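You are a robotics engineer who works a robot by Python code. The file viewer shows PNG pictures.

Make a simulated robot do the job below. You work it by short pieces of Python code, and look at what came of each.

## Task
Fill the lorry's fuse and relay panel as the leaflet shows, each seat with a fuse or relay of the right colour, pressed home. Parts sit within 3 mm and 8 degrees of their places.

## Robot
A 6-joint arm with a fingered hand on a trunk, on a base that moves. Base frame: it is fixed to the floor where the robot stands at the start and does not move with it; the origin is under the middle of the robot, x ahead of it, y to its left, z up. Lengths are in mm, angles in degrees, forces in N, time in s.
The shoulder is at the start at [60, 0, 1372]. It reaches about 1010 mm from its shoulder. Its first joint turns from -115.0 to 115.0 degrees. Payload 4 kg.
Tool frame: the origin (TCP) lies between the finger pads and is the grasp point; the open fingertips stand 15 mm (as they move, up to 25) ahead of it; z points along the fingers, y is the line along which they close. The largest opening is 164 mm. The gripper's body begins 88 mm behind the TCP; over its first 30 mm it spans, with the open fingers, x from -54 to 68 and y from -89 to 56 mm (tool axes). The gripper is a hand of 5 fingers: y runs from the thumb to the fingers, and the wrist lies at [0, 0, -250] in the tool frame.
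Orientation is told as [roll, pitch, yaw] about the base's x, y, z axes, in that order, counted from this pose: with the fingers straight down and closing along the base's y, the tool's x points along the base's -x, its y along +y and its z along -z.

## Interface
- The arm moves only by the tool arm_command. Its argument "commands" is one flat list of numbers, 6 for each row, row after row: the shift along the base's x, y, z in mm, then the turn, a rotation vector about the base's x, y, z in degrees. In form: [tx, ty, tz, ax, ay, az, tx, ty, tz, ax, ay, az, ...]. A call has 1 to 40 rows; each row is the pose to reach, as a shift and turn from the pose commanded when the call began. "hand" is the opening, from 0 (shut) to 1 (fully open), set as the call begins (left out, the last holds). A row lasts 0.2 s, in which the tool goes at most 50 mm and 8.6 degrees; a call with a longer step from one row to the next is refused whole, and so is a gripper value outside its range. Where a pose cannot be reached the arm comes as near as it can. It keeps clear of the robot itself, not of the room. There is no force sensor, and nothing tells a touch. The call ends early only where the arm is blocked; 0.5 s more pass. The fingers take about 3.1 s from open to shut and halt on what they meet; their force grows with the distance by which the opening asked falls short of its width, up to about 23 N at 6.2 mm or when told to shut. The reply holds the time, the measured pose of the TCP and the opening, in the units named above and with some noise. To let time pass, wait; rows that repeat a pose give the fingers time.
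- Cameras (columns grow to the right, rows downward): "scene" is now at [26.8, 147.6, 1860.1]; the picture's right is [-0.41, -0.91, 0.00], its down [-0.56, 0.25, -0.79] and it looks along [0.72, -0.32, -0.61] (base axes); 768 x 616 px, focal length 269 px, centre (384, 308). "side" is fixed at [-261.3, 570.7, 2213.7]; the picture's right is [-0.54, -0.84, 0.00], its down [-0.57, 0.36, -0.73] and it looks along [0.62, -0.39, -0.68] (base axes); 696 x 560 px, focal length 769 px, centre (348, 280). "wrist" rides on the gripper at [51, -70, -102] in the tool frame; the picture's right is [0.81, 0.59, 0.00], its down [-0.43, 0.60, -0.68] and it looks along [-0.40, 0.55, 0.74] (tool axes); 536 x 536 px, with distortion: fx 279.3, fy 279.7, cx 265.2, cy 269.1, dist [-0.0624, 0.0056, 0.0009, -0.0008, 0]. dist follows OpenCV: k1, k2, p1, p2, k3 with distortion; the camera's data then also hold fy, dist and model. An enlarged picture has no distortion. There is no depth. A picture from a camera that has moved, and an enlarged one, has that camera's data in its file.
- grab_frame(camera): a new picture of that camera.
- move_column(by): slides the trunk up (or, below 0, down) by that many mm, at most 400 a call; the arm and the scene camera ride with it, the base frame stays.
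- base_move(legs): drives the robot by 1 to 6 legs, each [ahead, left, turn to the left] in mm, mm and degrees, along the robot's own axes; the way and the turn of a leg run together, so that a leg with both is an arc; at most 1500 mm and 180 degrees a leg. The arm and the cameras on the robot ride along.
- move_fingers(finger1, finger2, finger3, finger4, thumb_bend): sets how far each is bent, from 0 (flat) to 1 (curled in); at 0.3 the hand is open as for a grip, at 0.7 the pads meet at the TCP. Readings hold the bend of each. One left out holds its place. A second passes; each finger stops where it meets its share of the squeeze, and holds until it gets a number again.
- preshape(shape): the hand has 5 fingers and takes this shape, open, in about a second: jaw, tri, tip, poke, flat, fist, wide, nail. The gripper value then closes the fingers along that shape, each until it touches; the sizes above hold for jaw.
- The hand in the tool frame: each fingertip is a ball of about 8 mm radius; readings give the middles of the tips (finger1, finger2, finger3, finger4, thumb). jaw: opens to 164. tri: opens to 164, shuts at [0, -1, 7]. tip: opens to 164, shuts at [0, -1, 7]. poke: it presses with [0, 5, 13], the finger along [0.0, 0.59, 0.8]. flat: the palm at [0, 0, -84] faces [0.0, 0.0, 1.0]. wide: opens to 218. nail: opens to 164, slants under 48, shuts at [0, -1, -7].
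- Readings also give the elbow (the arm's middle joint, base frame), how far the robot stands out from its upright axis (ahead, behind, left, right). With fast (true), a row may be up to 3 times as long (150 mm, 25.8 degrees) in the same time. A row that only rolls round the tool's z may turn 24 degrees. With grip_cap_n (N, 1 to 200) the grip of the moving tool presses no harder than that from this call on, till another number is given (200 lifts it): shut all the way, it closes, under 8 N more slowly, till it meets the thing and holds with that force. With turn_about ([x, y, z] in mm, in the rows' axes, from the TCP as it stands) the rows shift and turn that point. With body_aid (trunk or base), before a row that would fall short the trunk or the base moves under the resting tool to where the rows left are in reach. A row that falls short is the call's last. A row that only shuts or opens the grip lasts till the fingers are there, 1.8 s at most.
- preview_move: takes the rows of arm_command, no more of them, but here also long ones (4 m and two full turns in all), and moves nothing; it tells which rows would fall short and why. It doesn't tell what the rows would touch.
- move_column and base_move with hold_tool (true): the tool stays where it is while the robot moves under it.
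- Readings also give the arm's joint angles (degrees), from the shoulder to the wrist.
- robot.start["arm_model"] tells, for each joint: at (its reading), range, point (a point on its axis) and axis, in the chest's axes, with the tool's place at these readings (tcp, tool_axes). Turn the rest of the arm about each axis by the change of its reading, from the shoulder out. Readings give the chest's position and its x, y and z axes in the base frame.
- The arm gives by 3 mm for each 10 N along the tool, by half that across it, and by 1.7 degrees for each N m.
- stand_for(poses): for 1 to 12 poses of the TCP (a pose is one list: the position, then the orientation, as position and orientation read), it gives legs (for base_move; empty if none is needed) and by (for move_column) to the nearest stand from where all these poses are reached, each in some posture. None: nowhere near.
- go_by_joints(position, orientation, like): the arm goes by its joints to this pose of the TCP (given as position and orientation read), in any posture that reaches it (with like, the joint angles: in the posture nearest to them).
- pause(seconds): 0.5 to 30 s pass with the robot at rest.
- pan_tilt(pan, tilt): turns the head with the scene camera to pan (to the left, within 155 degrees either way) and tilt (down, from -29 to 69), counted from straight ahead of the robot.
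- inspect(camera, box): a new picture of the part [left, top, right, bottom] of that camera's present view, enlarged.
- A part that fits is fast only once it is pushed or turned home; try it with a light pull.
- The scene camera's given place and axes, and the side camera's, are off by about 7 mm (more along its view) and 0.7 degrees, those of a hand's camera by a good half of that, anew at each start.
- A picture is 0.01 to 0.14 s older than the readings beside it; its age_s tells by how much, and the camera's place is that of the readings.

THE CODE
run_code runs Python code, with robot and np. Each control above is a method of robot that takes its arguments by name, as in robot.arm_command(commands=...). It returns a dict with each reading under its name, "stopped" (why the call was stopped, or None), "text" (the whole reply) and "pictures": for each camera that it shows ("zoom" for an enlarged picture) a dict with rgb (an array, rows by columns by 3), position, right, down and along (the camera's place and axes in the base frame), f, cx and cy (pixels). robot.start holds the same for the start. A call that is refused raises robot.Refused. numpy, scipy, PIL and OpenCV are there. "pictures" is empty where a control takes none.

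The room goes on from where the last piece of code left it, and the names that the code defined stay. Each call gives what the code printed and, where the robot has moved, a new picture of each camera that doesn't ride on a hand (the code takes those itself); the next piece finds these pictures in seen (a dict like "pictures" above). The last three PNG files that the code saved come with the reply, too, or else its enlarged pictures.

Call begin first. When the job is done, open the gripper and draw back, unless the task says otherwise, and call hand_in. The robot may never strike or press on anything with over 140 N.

Request:
begin()

```text
The code runs in /workdir/runs/start0.
time_s: 0.0
position: [465.9, -222.8, 1249.4]
orientation: [-0.1, 0.1, 0.0]
width: 164.0
shape: jaw
bend: [0.3, 0.3, 0.3, 0.3, 0.3]
fingertips: [[85.1, -27.9, 7.4], [53.3, 72.7, 6.8], [-53.1, 72.6, 6.5], [-85.4, -28.3, 7.3], [0.3, -89.6, 6.7]]
joint angles: [28.9, 12.5, 0.0, 113.9, 0.0, 53.6, -118.9]
elbow: [160.9, -56.4, 1708.5]
trunk travel left (down, up): [-900.0, 90.0]
robot x, y, heading: [-0.7, 0.5, 0.0]
stands out: [564.0, 308.0, 308.0, 322.0]
chest position: [1.6, -1.0, 1372.1]
chest axes: [[1.0, 0.0, -0.001], [0.0, 1.0, -0.0001], [0.001, 0.0001, 1.0]]
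head pan, tilt: [-24.1, 37.4]
at 0 s; pictures: scene, side
```

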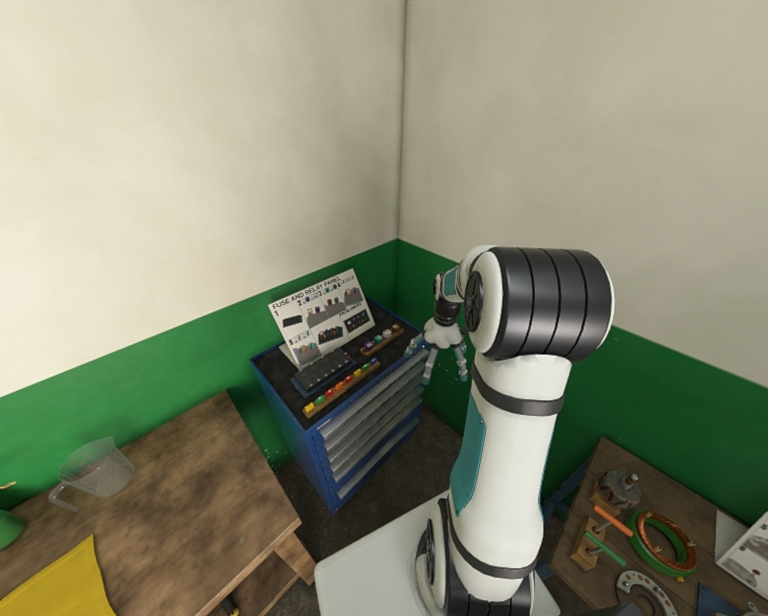

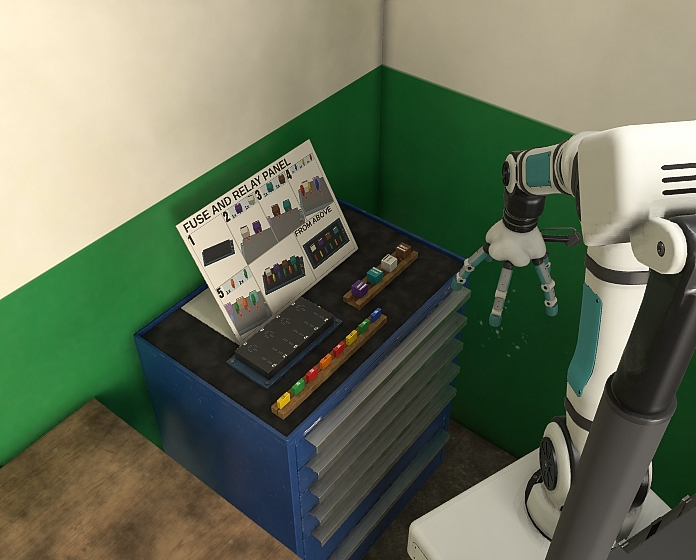

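```python
from PIL import Image
import cv2
def save(p,name,scale=1):
    im=Image.fromarray(np.asarray(p['rgb']).astype(np.uint8))
    if scale!=1: im=im.resize((int(im.width*scale),int(im.height*scale)),Image.LANCZOS)
    im.save(name)
print(robot.start.keys())
print(robot.start['arm_model'])
r=robot.inspect(camera='side',box=[170,130,370,350]); save(r['pictures']['zoom'],'a.png'); print(r['text']); print({k:v for k,v in r['pictures']['zoom'].items() if k!='rgb'}, r['pictures']['zoom']['rgb'].shape)
r=robot.inspect(camera='side',box=[220,230,430,430]); save(r['pictures']['zoom'],'b.png')
r=robot.inspect(camera='scene',box=[260,260,410,420]); save(r['pictures']['zoom'],'c.png')
```

```text
dict_keys(['stopped', 'text', 'time_s', 'position', 'orientation', 'width', 'shape', 'bend', 'fingertips', 'joint angles', 'elbow', 'trunk travel left (down, up)', 'robot x, y, heading', 'stands out', 'chest position', 'chest axes', 'head pan, tilt', 'pictures', 'arm_model'])
{'at': [28.87, 12.54, 0.0, 113.86, -0.01, 53.6, -118.86], 'range': [[-112.0, 112.0], [-18.0, 155.0], [0.0, 0.0], [2.0, 147.0], [-164.0, 164.0], [-81.0, 81.0], [-172.0, 172.0]], 'point': [[58.7, -0.1, -99.6], [58.6, -0.1, 0.4], [78.7, -11.2, 103.7], [158.7, -55.5, 336.4], [270.2, -116.9, 291.1], [464.1, -223.7, 128.1], [464.2, -223.7, 58.1]], 'axis': [[0.001, 0.0001, -1.0], [0.4828, 0.8758, 0.0006], [0.0, 0.0, 0.0], [0.4828, 0.8758, 0.0006], [0.7055, -0.3885, -0.5928], [0.4827, 0.8758, 0.0005], [0.001, 0.0, -1.0]], 'slides': [False, False, False, False, False, False, False], 'tcp': [464.4, -223.7, -121.9], 'tool_axes': [[-1.0, 0.0, -0.001], [0.0, 1.0, 0.0], [0.001, 0.0, -1.0]]}
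2.55 times; it has an f, cx and cy of its own
{'position': array([-261.3,  570.7, 2213.7]), 'right': array([-0.5357, -0.8444,  0.    ]), 'down': array([-0.5744,  0.3645, -0.7329]), 'along': array([ 0.6189, -0.3927, -0.6803]), 'f': 1958.2, 'cx': 546.5, 'cy': 381.8, 'age_s': 0.128} (560, 696, 3)
at 0 s; pictures: a.png, b.png, c.png
```

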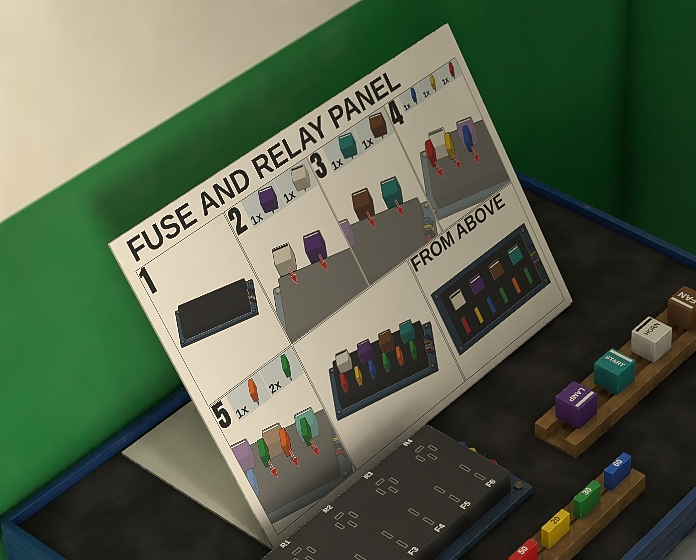

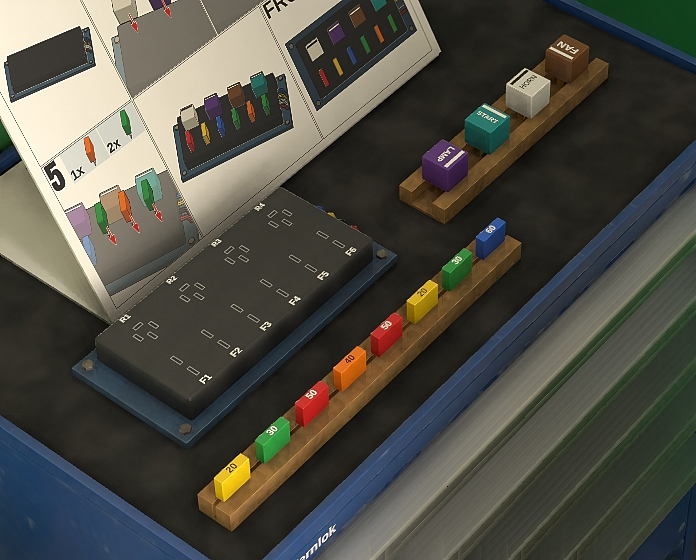

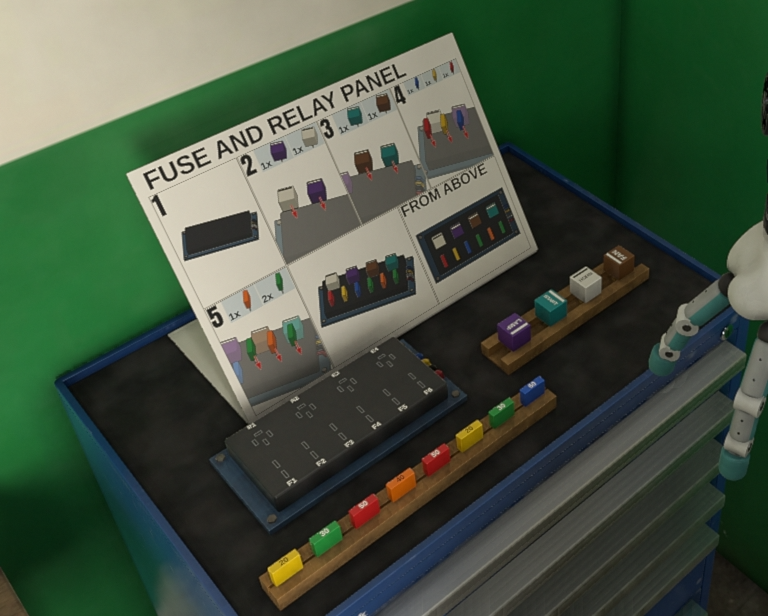

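```python
r=robot.inspect(camera='side',box=[285,195,365,285]); save(r['pictures']['zoom'],'a.png',1.5); print(r['text'])
r=robot.inspect(camera='side',box=[215,150,335,260]); save(r['pictures']['zoom'],'b.png',1.5)
r=robot.inspect(camera='side',box=[210,240,320,340]); save(r['pictures']['zoom'],'c.png',1.5)
```

```text
6.22 times; it has an f, cx and cy of its own
at 0 s; pictures: a.png, b.png, c.png
```

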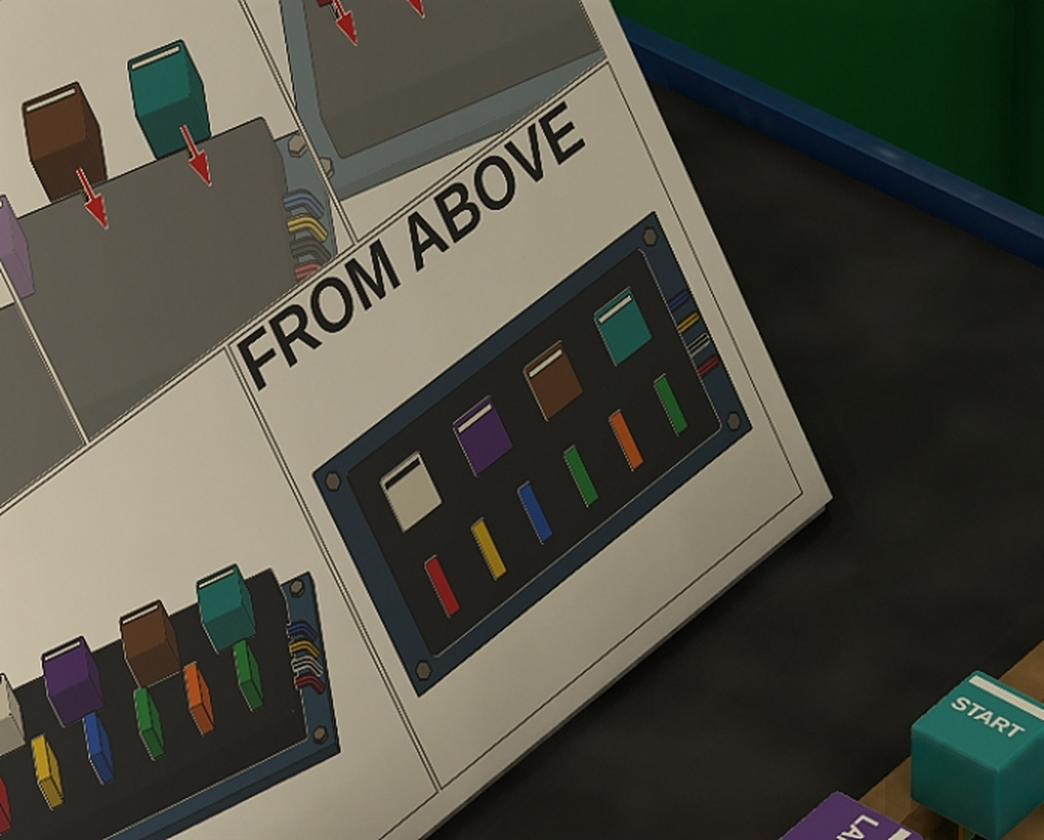

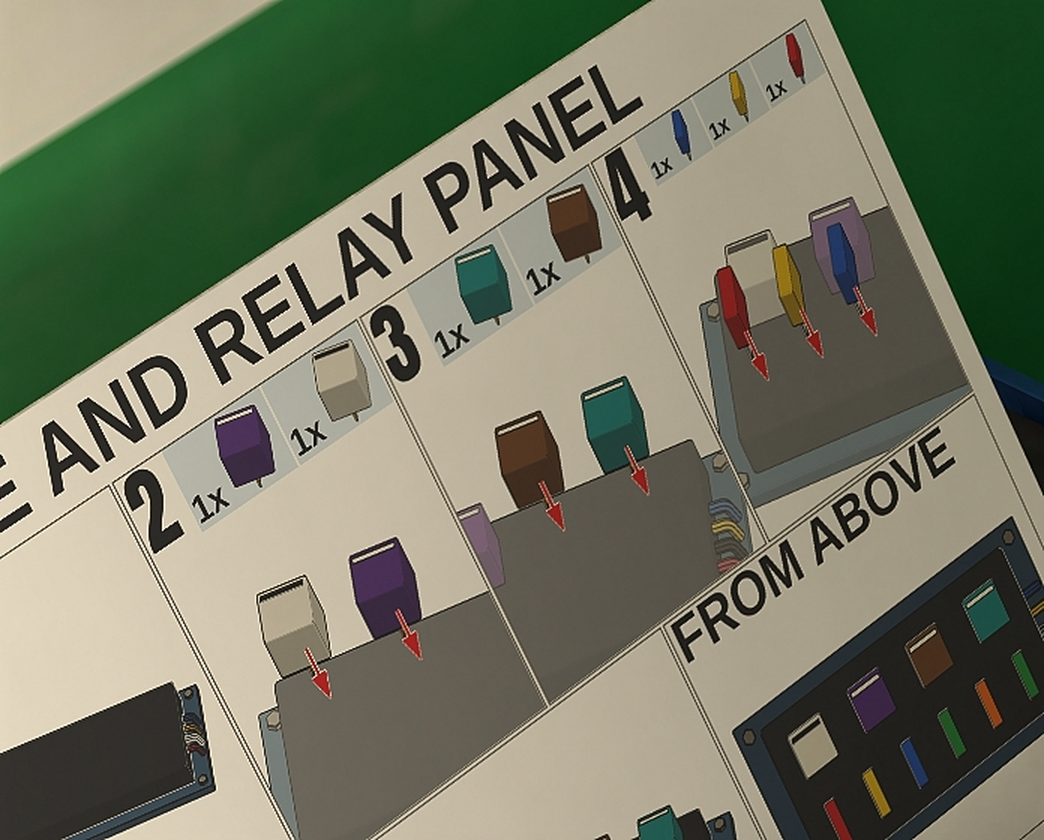

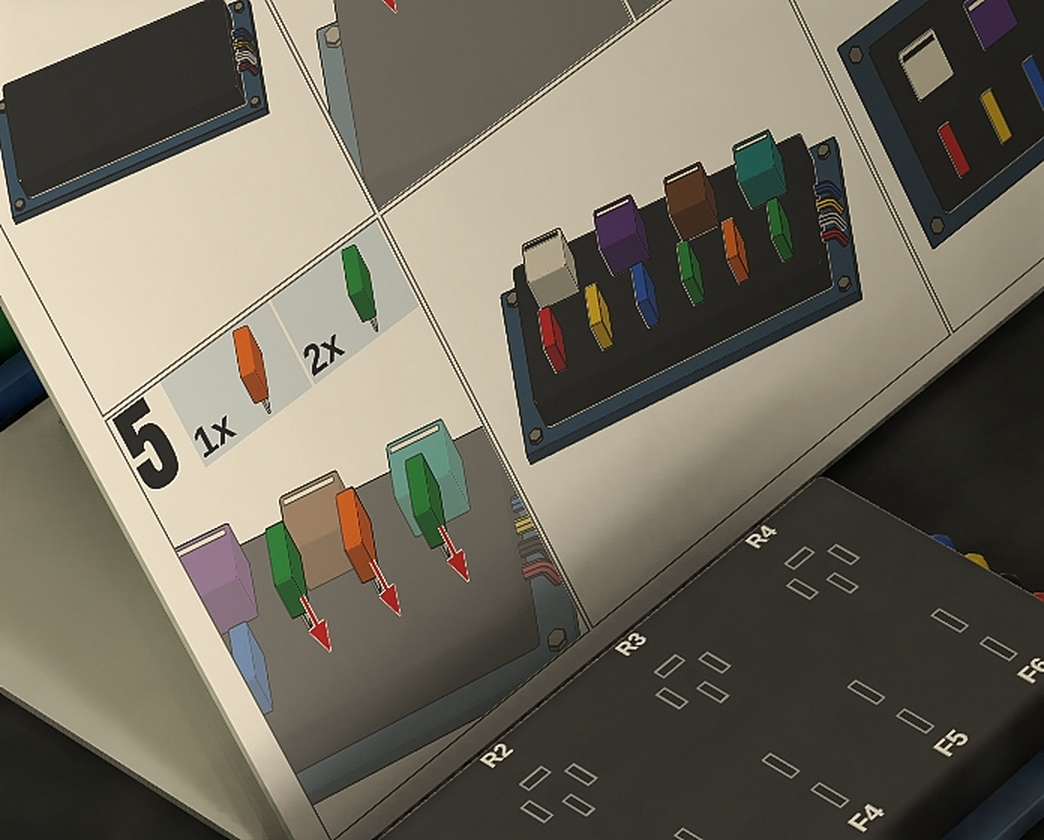

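```python
def ray(p,u,v):
    d=np.array(p['right'])*(u-p['cx'])/p['f']+np.array(p['down'])*(v-p['cy'])/p['f']+np.array(p['along'])
    return np.array(p['position'],float),d/np.linalg.norm(d)
def tri(*obs):
    A=np.zeros((3,3));b=np.zeros(3)
    for p,u,v in obs:
        o,d=ray(p,u,v);M=np.eye(3)-np.outer(d,d);A+=M;b+=M@o
    X=np.linalg.solve(A,b)
    res=[np.linalg.norm(np.cross(X-ray(p,u,v)[0],ray(p,u,v)[1])) for p,u,v in obs]
    return X,np.round(res,1)
def onz(p,u,v,z):
    o,d=ray(p,u,v);return o+d*(z-o[2])/d[2]
np.set_printoptions(precision=1,suppress=True,linewidth=160)
S1=robot.inspect(camera='side',box=[220,230,430,430])['pictures']['zoom']
C1=robot.inspect(camera='scene',box=[260,260,410,420])['pictures']['zoom']
pairs={'screwFL':((185,431),(272,519)),'screwFR':((382,254),(452,396)),'screwBL':((88,366),(219,460)),
'yel':((232,467),(285,560)),'blue':((490,229),(532,384)),'lamp':((445,156),(514,324)),'fan':((568,47),(620,256)),'R4corner':((282,188),(398,338)),'F1':((206,379),(291,481)),'F6':((352,250),(428,393))}
for k,(a,b) in pairs.items(): print(k,*tri((S1,*a),(C1,*b)))
r=robot.inspect(camera='side',box=[335,235,425,315]); save(r['pictures']['zoom'],'a.png',1.5)
r=robot.inspect(camera='side',box=[225,290,345,395]); save(r['pictures']['zoom'],'b.png',1.5)
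w=robot.grab_frame(camera='wrist'); save(w['pictures']['wrist'],'c.png',1.5); print({k:v for k,v in w['pictures']['wrist'].items() if k!='rgb'})
```

```text
screwFL [690.1 168.3 984.7] [6.8 6.8]
screwFR [ 741.6  -35.  1014.1] [6.6 6.6]
screwBL [774.4 203.7 996. ] [5.8 5.8]
yel [ 621.3  165.1 1012.6] [6.2 6.2]
blue [ 709.8 -113.8 1027.7] [7.7 7.7]
lamp [ 789.1 -124.3 1038.2] [8.1 8.1]
fan [ 824.3 -270.  1059.1] [6.6 6.6]
R4corner [ 846.8   -6.6 1014.1] [6.3 6.3]
F1 [ 700.8  142.5 1016.7] [7. 7.]
F6 [ 745.4  -10.7 1027.4] [5.7 5.7]
{'position': array([ 414.6, -294. , 1350.2]), 'right': array([-0.8,  0.6,  0. ]), 'down': array([0.4, 0.6, 0.7]), 'along': array([ 0.4,  0.5, -0.7]), 'f': 279.3, 'cx': 265.2, 'cy': 269.1, 'fy': 279.7, 'dist': array([-0.1,  0. ,  0. , -0. ,  0. ]), 'model': 'radial', 'age_s': 0.104}
at 0 s; pictures: a.png, b.png, c.png
```

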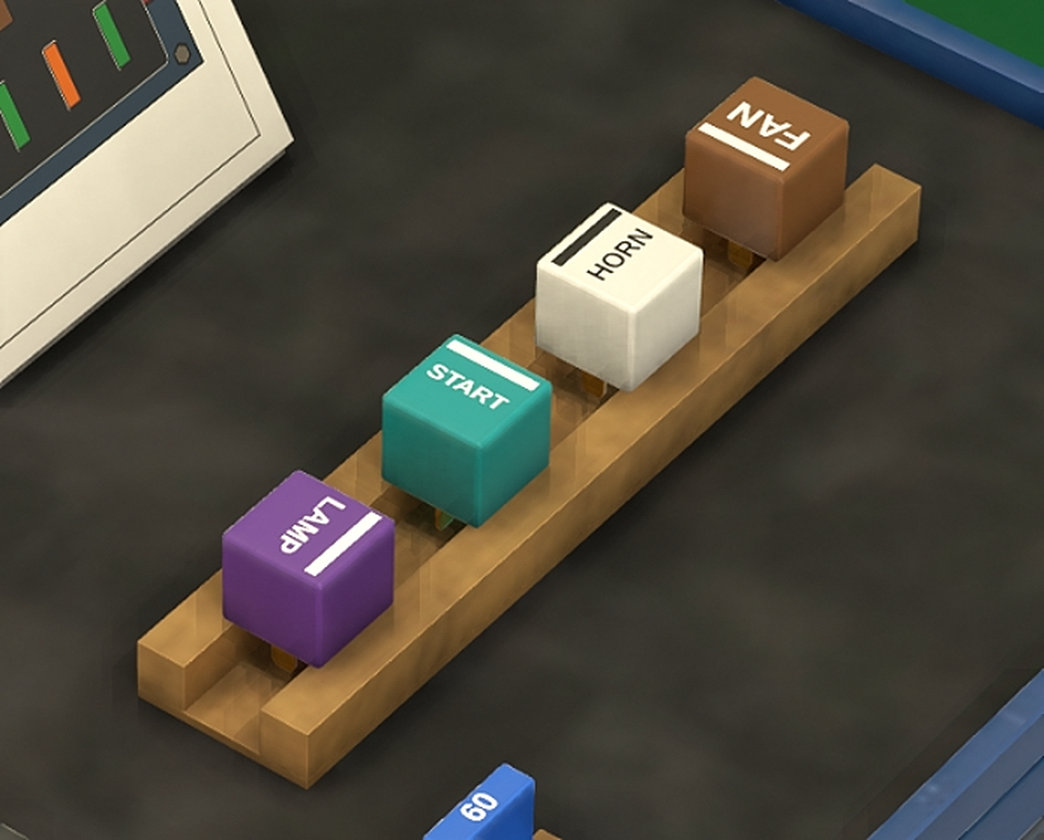

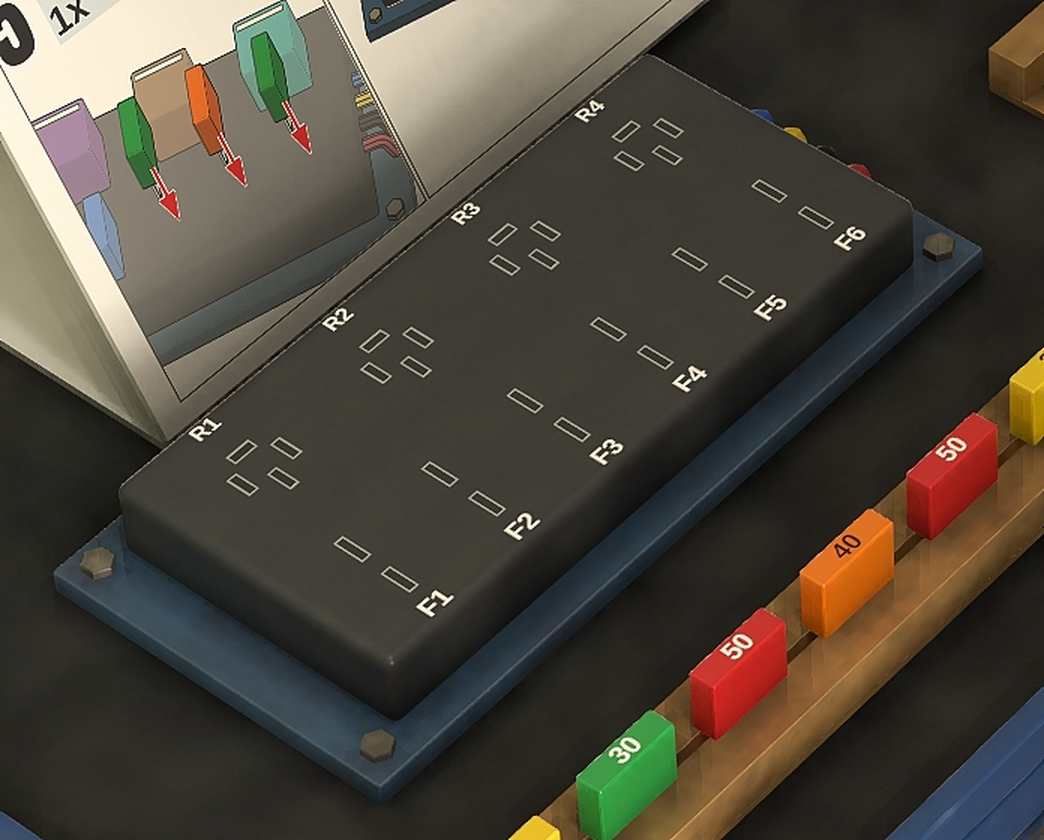

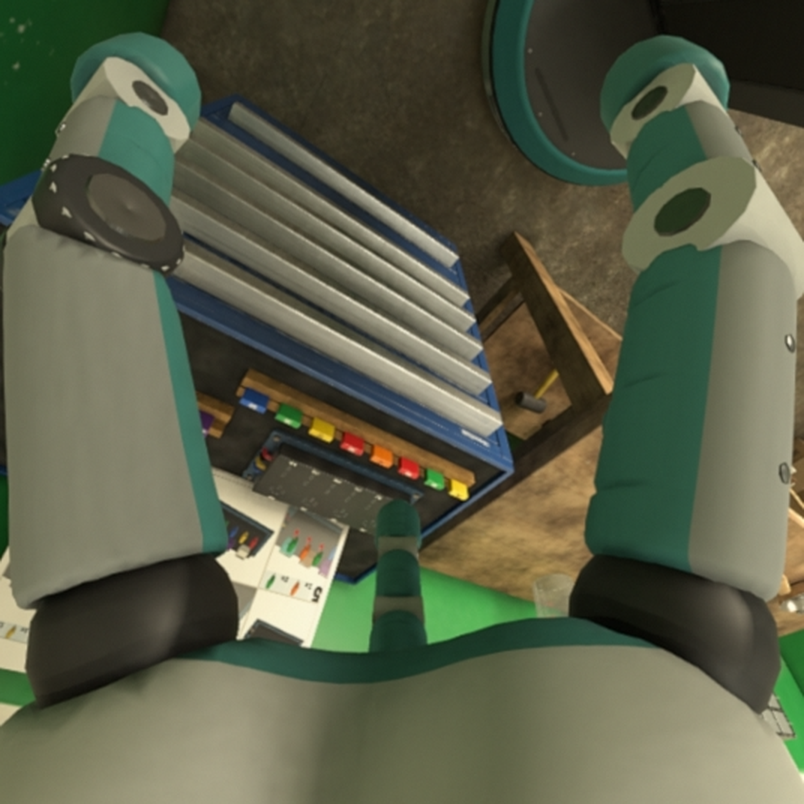

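```python
from scipy.spatial.transform import Rotation as Rot
R0=np.diag([-1.,1,-1])
def Rof(o): return Rot.from_euler('xyz',o,degrees=True).as_matrix()@R0
def Oof(R): return Rot.from_matrix(R@R0.T).as_euler('xyz',degrees=True)
r=robot.preshape(shape='tip'); print(r['text'])
for h in [0.5,0.25,0.1,0.0]:
    r=robot.arm_command(commands=[0,0,0,0,0,0]*2,hand=h); 
    r=robot.pause(seconds=1.0)
    print(h,r['width'],r['bend'],r['fingertips'],r['position'],r['time_s'], list(r['pictures'].keys()))
    if h==0.25:
        w=robot.grab_frame(camera='wrist'); save(w['pictures']['wrist'],'c.png',1.5)
        r=robot.inspect(camera='side',box=[440,190,600,350]); save(r['pictures']['zoom'],'a.png',1.2)
        r=robot.inspect(camera='scene',box=[390,290,490,390]); save(r['pictures']['zoom'],'b.png',1.2)
```

```text
time_s: 0.9
position: [465.8, -223.2, 1249.6]
orientation: [-0.1, 0.1, 0.0]
width: 164.0
shape: tip
bend: [0.08, 0.3, 0.3, 0.08, 0.21]
fingertips: [[110.2, -35.7, -8.6], [53.3, 72.7, 6.8], [-53.1, 72.6, 6.5], [-110.0, -35.5, -9.3], [0.3, -89.6, 6.7]]
joint angles: [28.9, 12.6, 0.0, 113.8, -0.1, 53.7, -118.9]
elbow: [160.0, -56.7, 1707.1]
trunk travel left (down, up): [-900.0, 90.0]
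robot x, y, heading: [-0.7, 0.5, 0.0]
stands out: [590.0, 308.0, 308.0, 323.0]
chest position: [1.6, -1.0, 1372.1]
chest axes: [[1.0, 0.0, -0.001], [0.0, 1.0, -0.0001], [0.001, 0.0001, 1.0]]
head pan, tilt: [-24.1, 37.4]
0.5 81.8 [0.0, 0.51, 0.51, 0.0, 0.5] [[112.5, -36.3, -8.5], [28.2, 38.9, 5.8], [-28.0, 38.8, 6.3], [-112.3, -35.5, -10.5], [-0.5, -49.3, 6.7]] [465.6, -224.0, 1249.6] 5.0 []
0.25 40.8 [0.0, 0.6, 0.6, 0.0, 0.6] [[111.5, -36.6, -9.9], [17.3, 23.3, 7.2], [-16.7, 23.1, 7.0], [-112.3, -35.5, -10.5], [-0.6, -27.8, 5.6]] [465.6, -224.0, 1249.6] 8.0 []
0.1 17.2 [0.0, 0.66, 0.66, 0.0, 0.66] [[112.2, -37.0, -11.0], [8.7, 12.6, 4.9], [-9.2, 13.3, 5.3], [-112.9, -37.6, -11.1], [-0.2, -16.0, 6.2]] [465.6, -224.0, 1249.6] 10.7 []
0.0 0.1 [0.26, 0.68, 0.68, 0.26, 0.7] [[88.9, -28.7, 4.8], [5.2, 3.5, 9.8], [-5.4, 3.9, 9.8], [-89.7, -29.3, 5.2], [-0.3, -4.2, 4.9]] [465.6, -224.0, 1249.6] 13.2 []
at 13 s; pictures: scene, side, c.png, a.png, b.png
```

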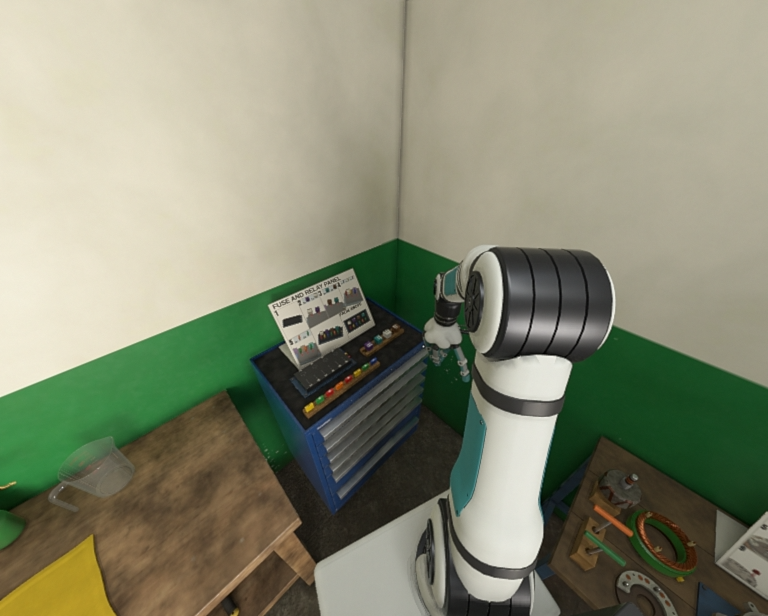

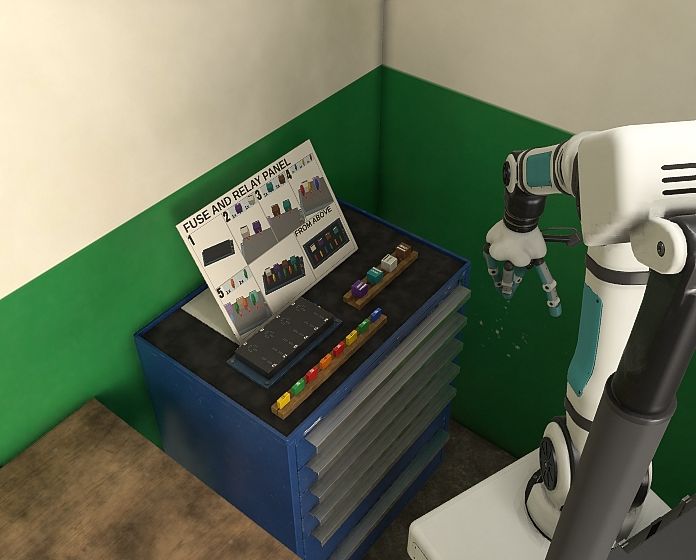

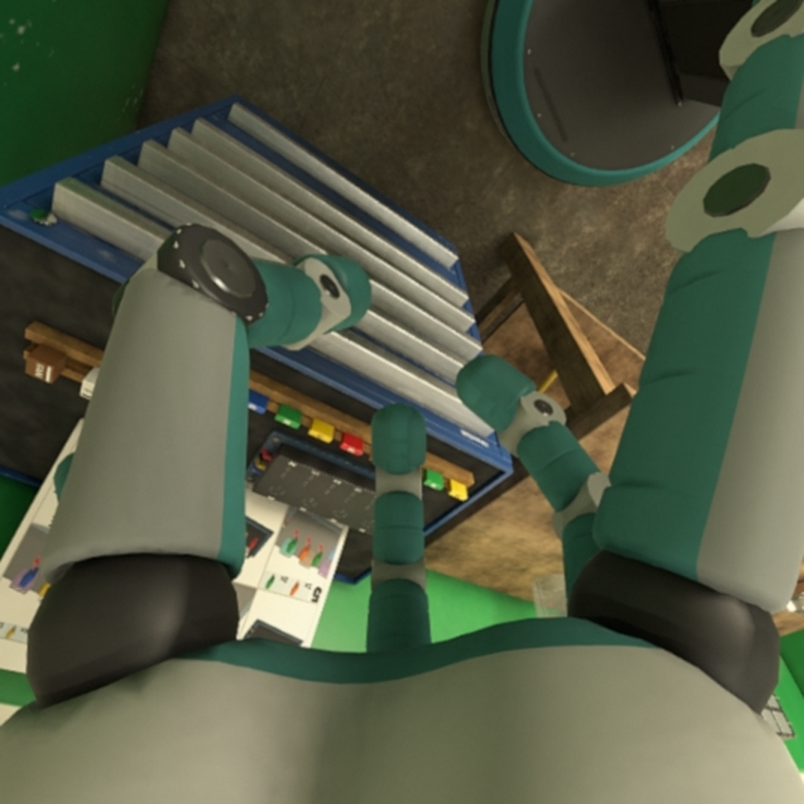

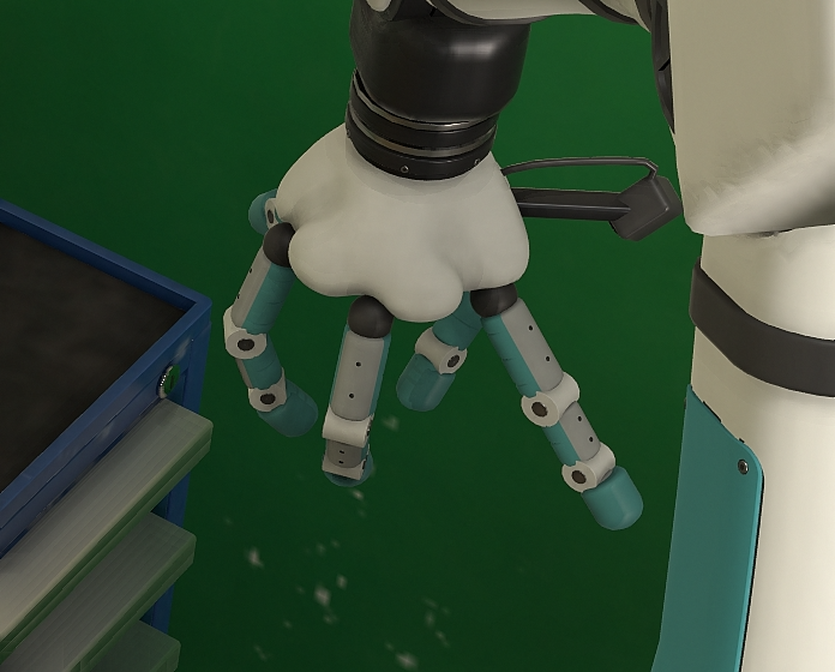

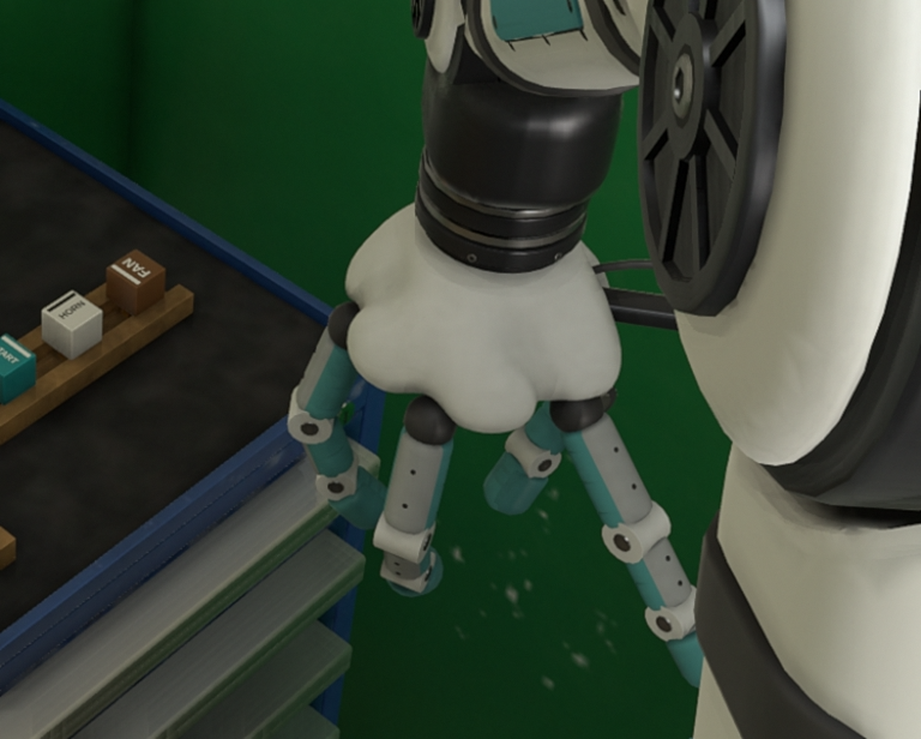

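```python
r=robot.arm_command(commands=[0,0,0,0,0,0]*2,hand=0.25); r=robot.pause(seconds=1.0); print(r['width'],r['bend'],r['fingertips'])
S0=robot.grab_frame(camera='side')['pictures']['side']; C0=robot.grab_frame(camera='scene')['pictures']['scene']
for k,(a,b) in {'cabFL':((289,438),(305,432)),'cabBL':((134,335),(249,358)),'tableFar':((95,398),(226,391)),'leafTL':((177,225),(267,305)),'leafTR':((309,139),(353,268)),'leafBR':((358,248),(375,325))}.items(): print(k,*tri((S0,*a),(C0,*b)))
print('table near corner',onz(C0,301,521,780),onz(C0,301,521,850))
print('cab bottom',onz(C0,333,513,100))
poses=[[830,-270,1050,0,0,16],[800,-170,1050,0,0,-164],[790,-120,1050,0,0,106],[830,0,1040,0,0,-74],[620,165,1020,0,0,-74],[830,0,1150,0,0,-74],[780,150,1030,0,0,-74]]
print(robot.stand_for(poses=poses)['text'])
r=robot.inspect(camera='scene',box=[200,380,500,616]); save(r['pictures']['zoom'],'a.png')
r=robot.inspect(camera='side',box=[280,380,560,560]); save(r['pictures']['zoom'],'b.png')
```

```text
40.3 [0.0, 0.6, 0.6, 0.0, 0.6] [[109.7, -36.2, -8.1], [15.8, 23.7, 7.5], [-15.5, 23.8, 7.2], [-109.8, -36.1, -8.6], [0.2, -28.2, 6.9]]
cabFL [543.3 198.3 992.2] [6.5 6.5]
cabBL [ 949.4  350.9 1004.6] [8.1 8.1]
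tableFar [916.9 472.2 897.3] [3.1 3.1]
leafTL [ 925.6  218.1 1261.9] [4. 4.]
leafTR [1045.7 -155.8 1269.5] [5.3 5.3]
leafBR [ 917.4 -204.8 1017.5] [6.1 6.1]
table near corner [385.4 281.8 780. ] [362.1 273.1 850. ]
cab bottom [576.  202.3 100. ]
legs: [[225.0, 0.0, 0.0]]
by: 0.0
at 16 s; pictures: scene, side, a.png, b.png
```

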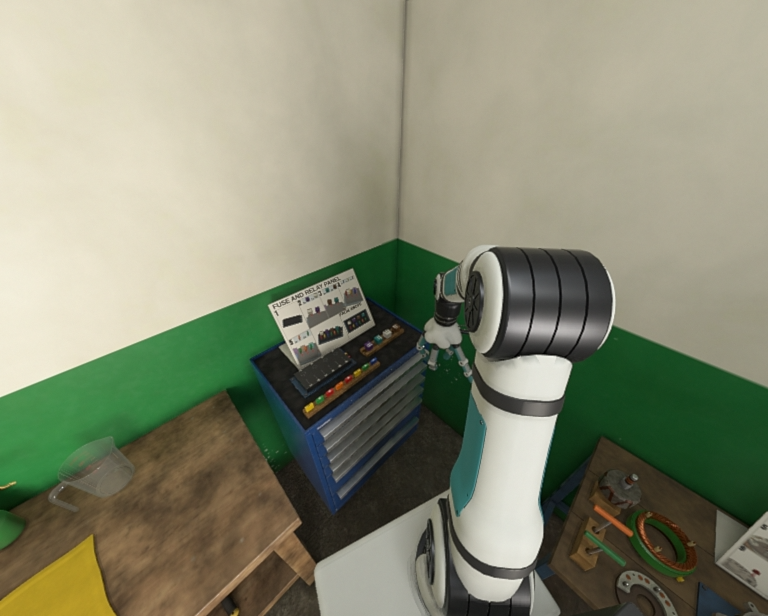

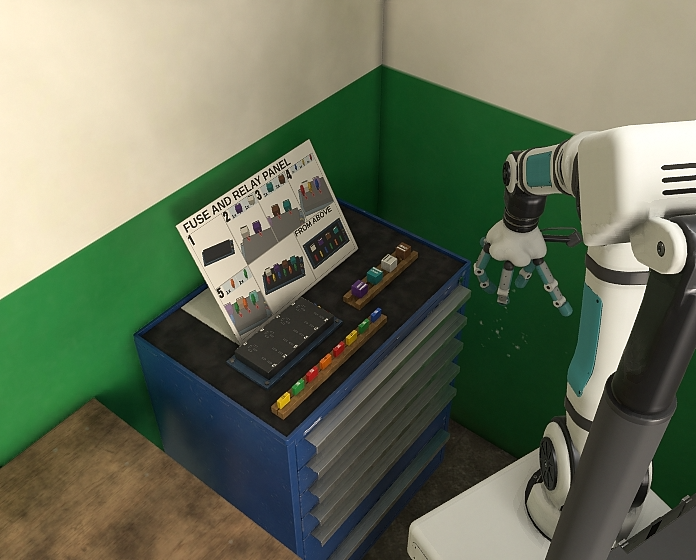

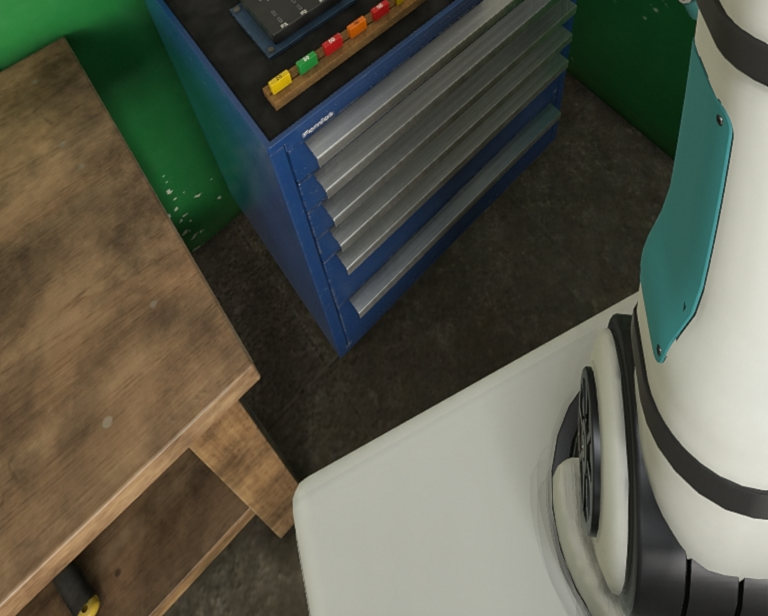

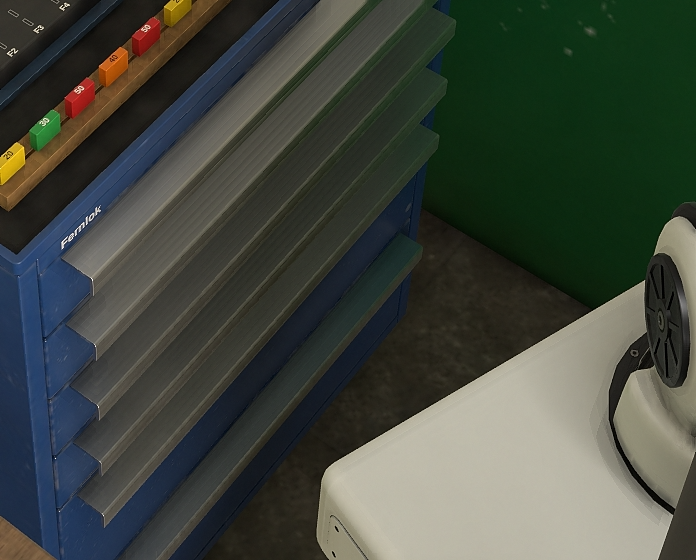

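```python
W0=robot.grab_frame(camera='wrist')['pictures']['wrist']
def undist(p,u,v):
    K=np.array([[p['f'],0,p['cx']],[0,p['fy'],p['cy']],[0,0,1]])
    x=cv2.undistortPoints(np.array([[[u,v]]],float),K,np.array(p['dist'],float))[0,0]
    return x[0]*p['f']+p['cx'],x[1]*p['f']+p['cy']
for z in (100,250):
  for (u,v) in [(485,10),(485,60),(510,130),(560,175),(600,183),(660,170),(715,125)]:
    X=onz(W0,*undist(W0,u/1.5,v/1.5),z); print(z,X,np.hypot(*X[:2]).round())
print('chest corner',tri((S0,412,524),(C0,316,567)))
print('right table',onz(C0,601,437,800),onz(C0,550,562,800))
print('wall floor',onz(C0,422,402,0),onz(C0,460,435,0))
r=robot.inspect(camera='wrist',box=[280,0,536,200]); save(r['pictures']['zoom'],'a.png')
r=robot.inspect(camera='scene',box=[480,380,768,616]); save(r['pictures']['zoom'],'b.png')
```

```text
100 [ 221.9 -218.2  100. ] 311.0
100 [ 268.4 -135.8  100. ] 301.0
100 [288.   32.5 100. ] 290.0
100 [223.6 210.7 100. ] 307.0
100 [137.7 294.9 100. ] 325.0
100 [-15.7 357.  100. ] 357.0
100 [-172.   326.4  100. ] 369.0
250 [ 244.9 -227.3  250. ] 334.0
250 [ 285.8 -154.8  250. ] 325.0
250 [303.1  -6.7 250. ] 303.0
250 [246.4 150.2 250. ] 289.0
250 [170.9 224.3 250. ] 282.0
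250 [ 35.9 278.9 250. ] 281.0
250 [-101.7  252.   250. ] 272.0
chest corner (array([ 151.2,  209.4, 1261.5]), array([3.5, 3.5]))
right table [ 164.9 -862.1  800. ] [ -13.7 -362.6  800. ]
wall floor [1019.5 -622.3    0. ] [ 683.2 -732.5    0. ]
at 16 s; pictures: a.png, b.png
```

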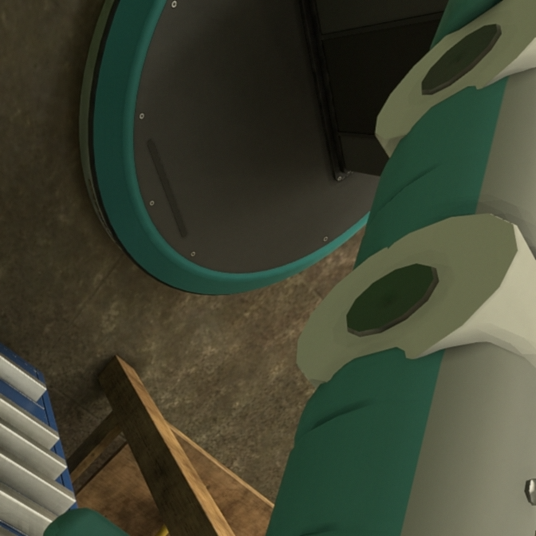

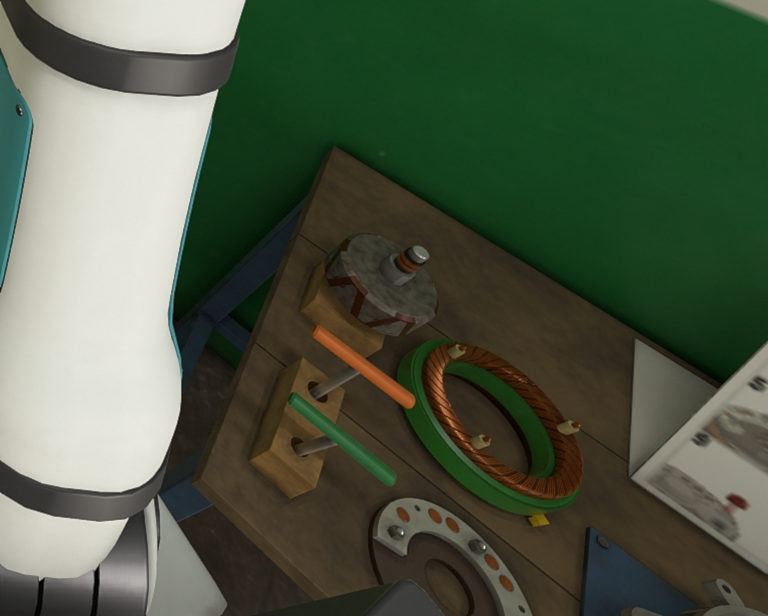

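```python
r=robot.base_move(legs=[[195,-60,0]]); print(r['text'])
print(robot.stand_for(poses=poses)['text'])
```

```text
time_s: 17.8
position: [664.3, -282.3, 1248.3]
orientation: [-0.1, 0.2, 0.1]
width: 40.3
shape: tip
bend: [0.0, 0.6, 0.6, 0.0, 0.6]
fingertips: [[109.7, -36.2, -8.1], [15.8, 23.7, 7.5], [-15.5, 23.8, 7.2], [-109.8, -36.1, -8.6], [0.2, -28.2, 6.9]]
joint angles: [28.9, 12.4, 0.0, 113.9, -0.1, 53.7, -118.9]
elbow: [360.3, -112.9, 1709.6]
trunk travel left (down, up): [-900.0, 90.0]
robot x, y, heading: [194.3, -56.5, 0.0]
stands out: [590.0, 333.0, 308.0, 320.0]
chest position: [199.2, -59.6, 1371.7]
chest axes: [[1.0, 0.0015, -0.0014], [-0.0015, 1.0, 0.0], [0.0014, 0.0, 1.0]]
head pan, tilt: [-24.1, 37.4]
legs: []
by: 0.0
at 18 s; pictures: scene, side
```

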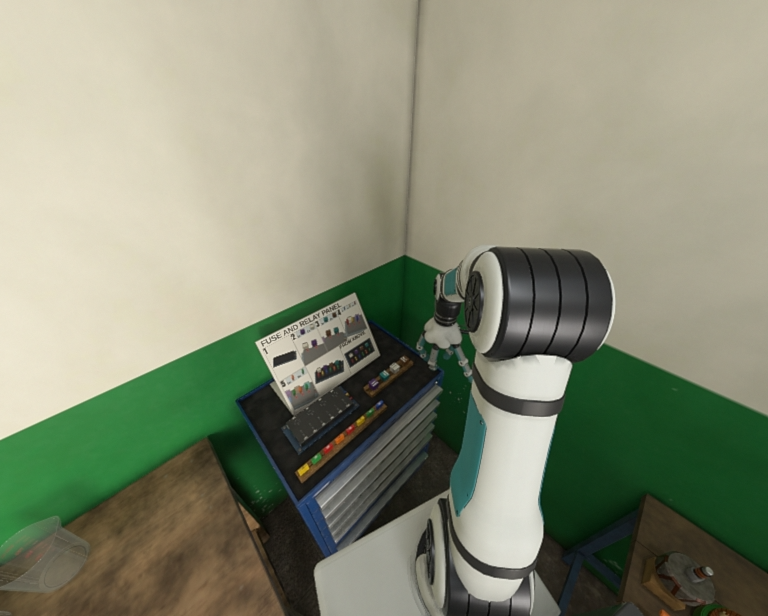

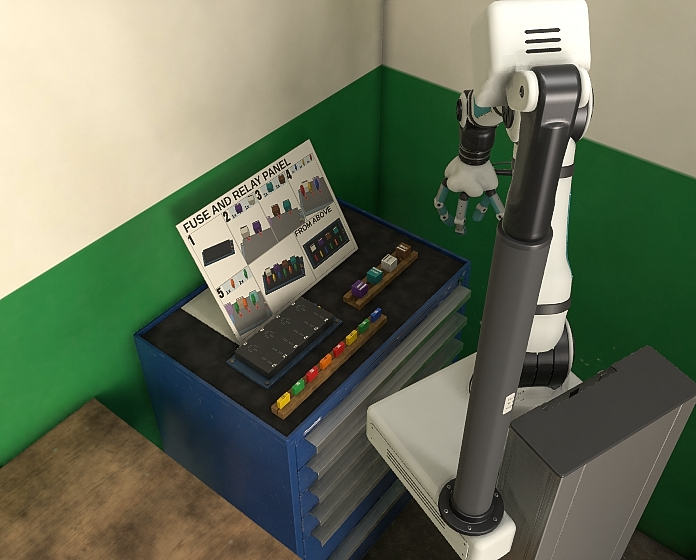

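```python
import time
for b in [0.15,0.3,0.45,0.6,0.7,0.8,0.9,1.0]:
    r=robot.move_fingers(finger1=b,finger4=b)
    print(b,r['width'],r['bend'],r['fingertips'],r['time_s'])
w=robot.grab_frame(camera='wrist'); save(w['pictures']['wrist'],'c.png',1.5); print(w.keys()); print(w['text'])
r=robot.inspect(camera='side',box=[410,130,530,250]); save(r['pictures']['zoom'],'a.png',1.2)
r=robot.inspect(camera='scene',box=[390,290,490,390]); save(r['pictures']['zoom'],'b.png',1.2)
```

```text
0.15 89.6 [0.14, 0.6, 0.6, 0.14, 0.6] [[104.3, -33.6, -4.4], [15.8, 23.7, 7.5], [-15.5, 23.8, 7.2], [-103.5, -33.8, -3.9], [0.2, -28.2, 6.9]] 19.1
0.3 71.2 [0.3, 0.6, 0.6, 0.3, 0.6] [[86.3, -26.7, 5.9], [15.8, 23.7, 7.5], [-15.5, 23.8, 7.2], [-86.4, -28.4, 6.5], [0.2, -28.2, 6.9]] 20.1
0.45 53.6 [0.38, 0.6, 0.6, 0.38, 0.6] [[69.2, -22.5, 9.2], [15.8, 23.7, 7.5], [-15.5, 23.8, 7.2], [-68.9, -22.7, 8.6], [0.2, -28.2, 6.9]] 21.4
0.6 20.4 [0.58, 0.6, 0.6, 0.58, 0.6] [[30.6, -10.3, 7.4], [15.8, 23.7, 7.5], [-15.5, 23.8, 7.2], [-31.3, -9.9, 7.2], [0.2, -28.2, 6.9]] 22.6
0.7 11.9 [0.68, 0.6, 0.6, 0.68, 0.6] [[11.6, -3.4, 8.2], [15.8, 23.7, 7.5], [-15.5, 23.8, 7.2], [-9.9, -2.3, 7.9], [0.2, -28.2, 6.9]] 23.9
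0.8 14.5 [0.72, 0.6, 0.6, 0.72, 0.6] [[5.6, 1.0, 3.3], [15.8, 23.7, 7.5], [-15.5, 23.8, 7.2], [-5.4, 1.1, 2.9], [0.2, -28.2, 6.9]] 25.2
0.9 15.1 [0.72, 0.6, 0.6, 0.73, 0.6] [[5.6, 1.0, 3.3], [15.8, 23.7, 7.5], [-15.5, 23.8, 7.2], [-5.0, 0.8, 2.0], [0.2, -28.2, 6.9]] 26.1
1.0 15.1 [0.72, 0.6, 0.6, 0.73, 0.6] [[5.6, 1.0, 3.3], [15.8, 23.7, 7.5], [-15.5, 23.8, 7.2], [-5.0, 0.8, 2.0], [0.2, -28.2, 6.9]] 27.0
dict_keys(['stopped', 'text', 'taken', 'pictures'])
taken
at 27 s; pictures: scene, side, c.png, a.png, b.png
```

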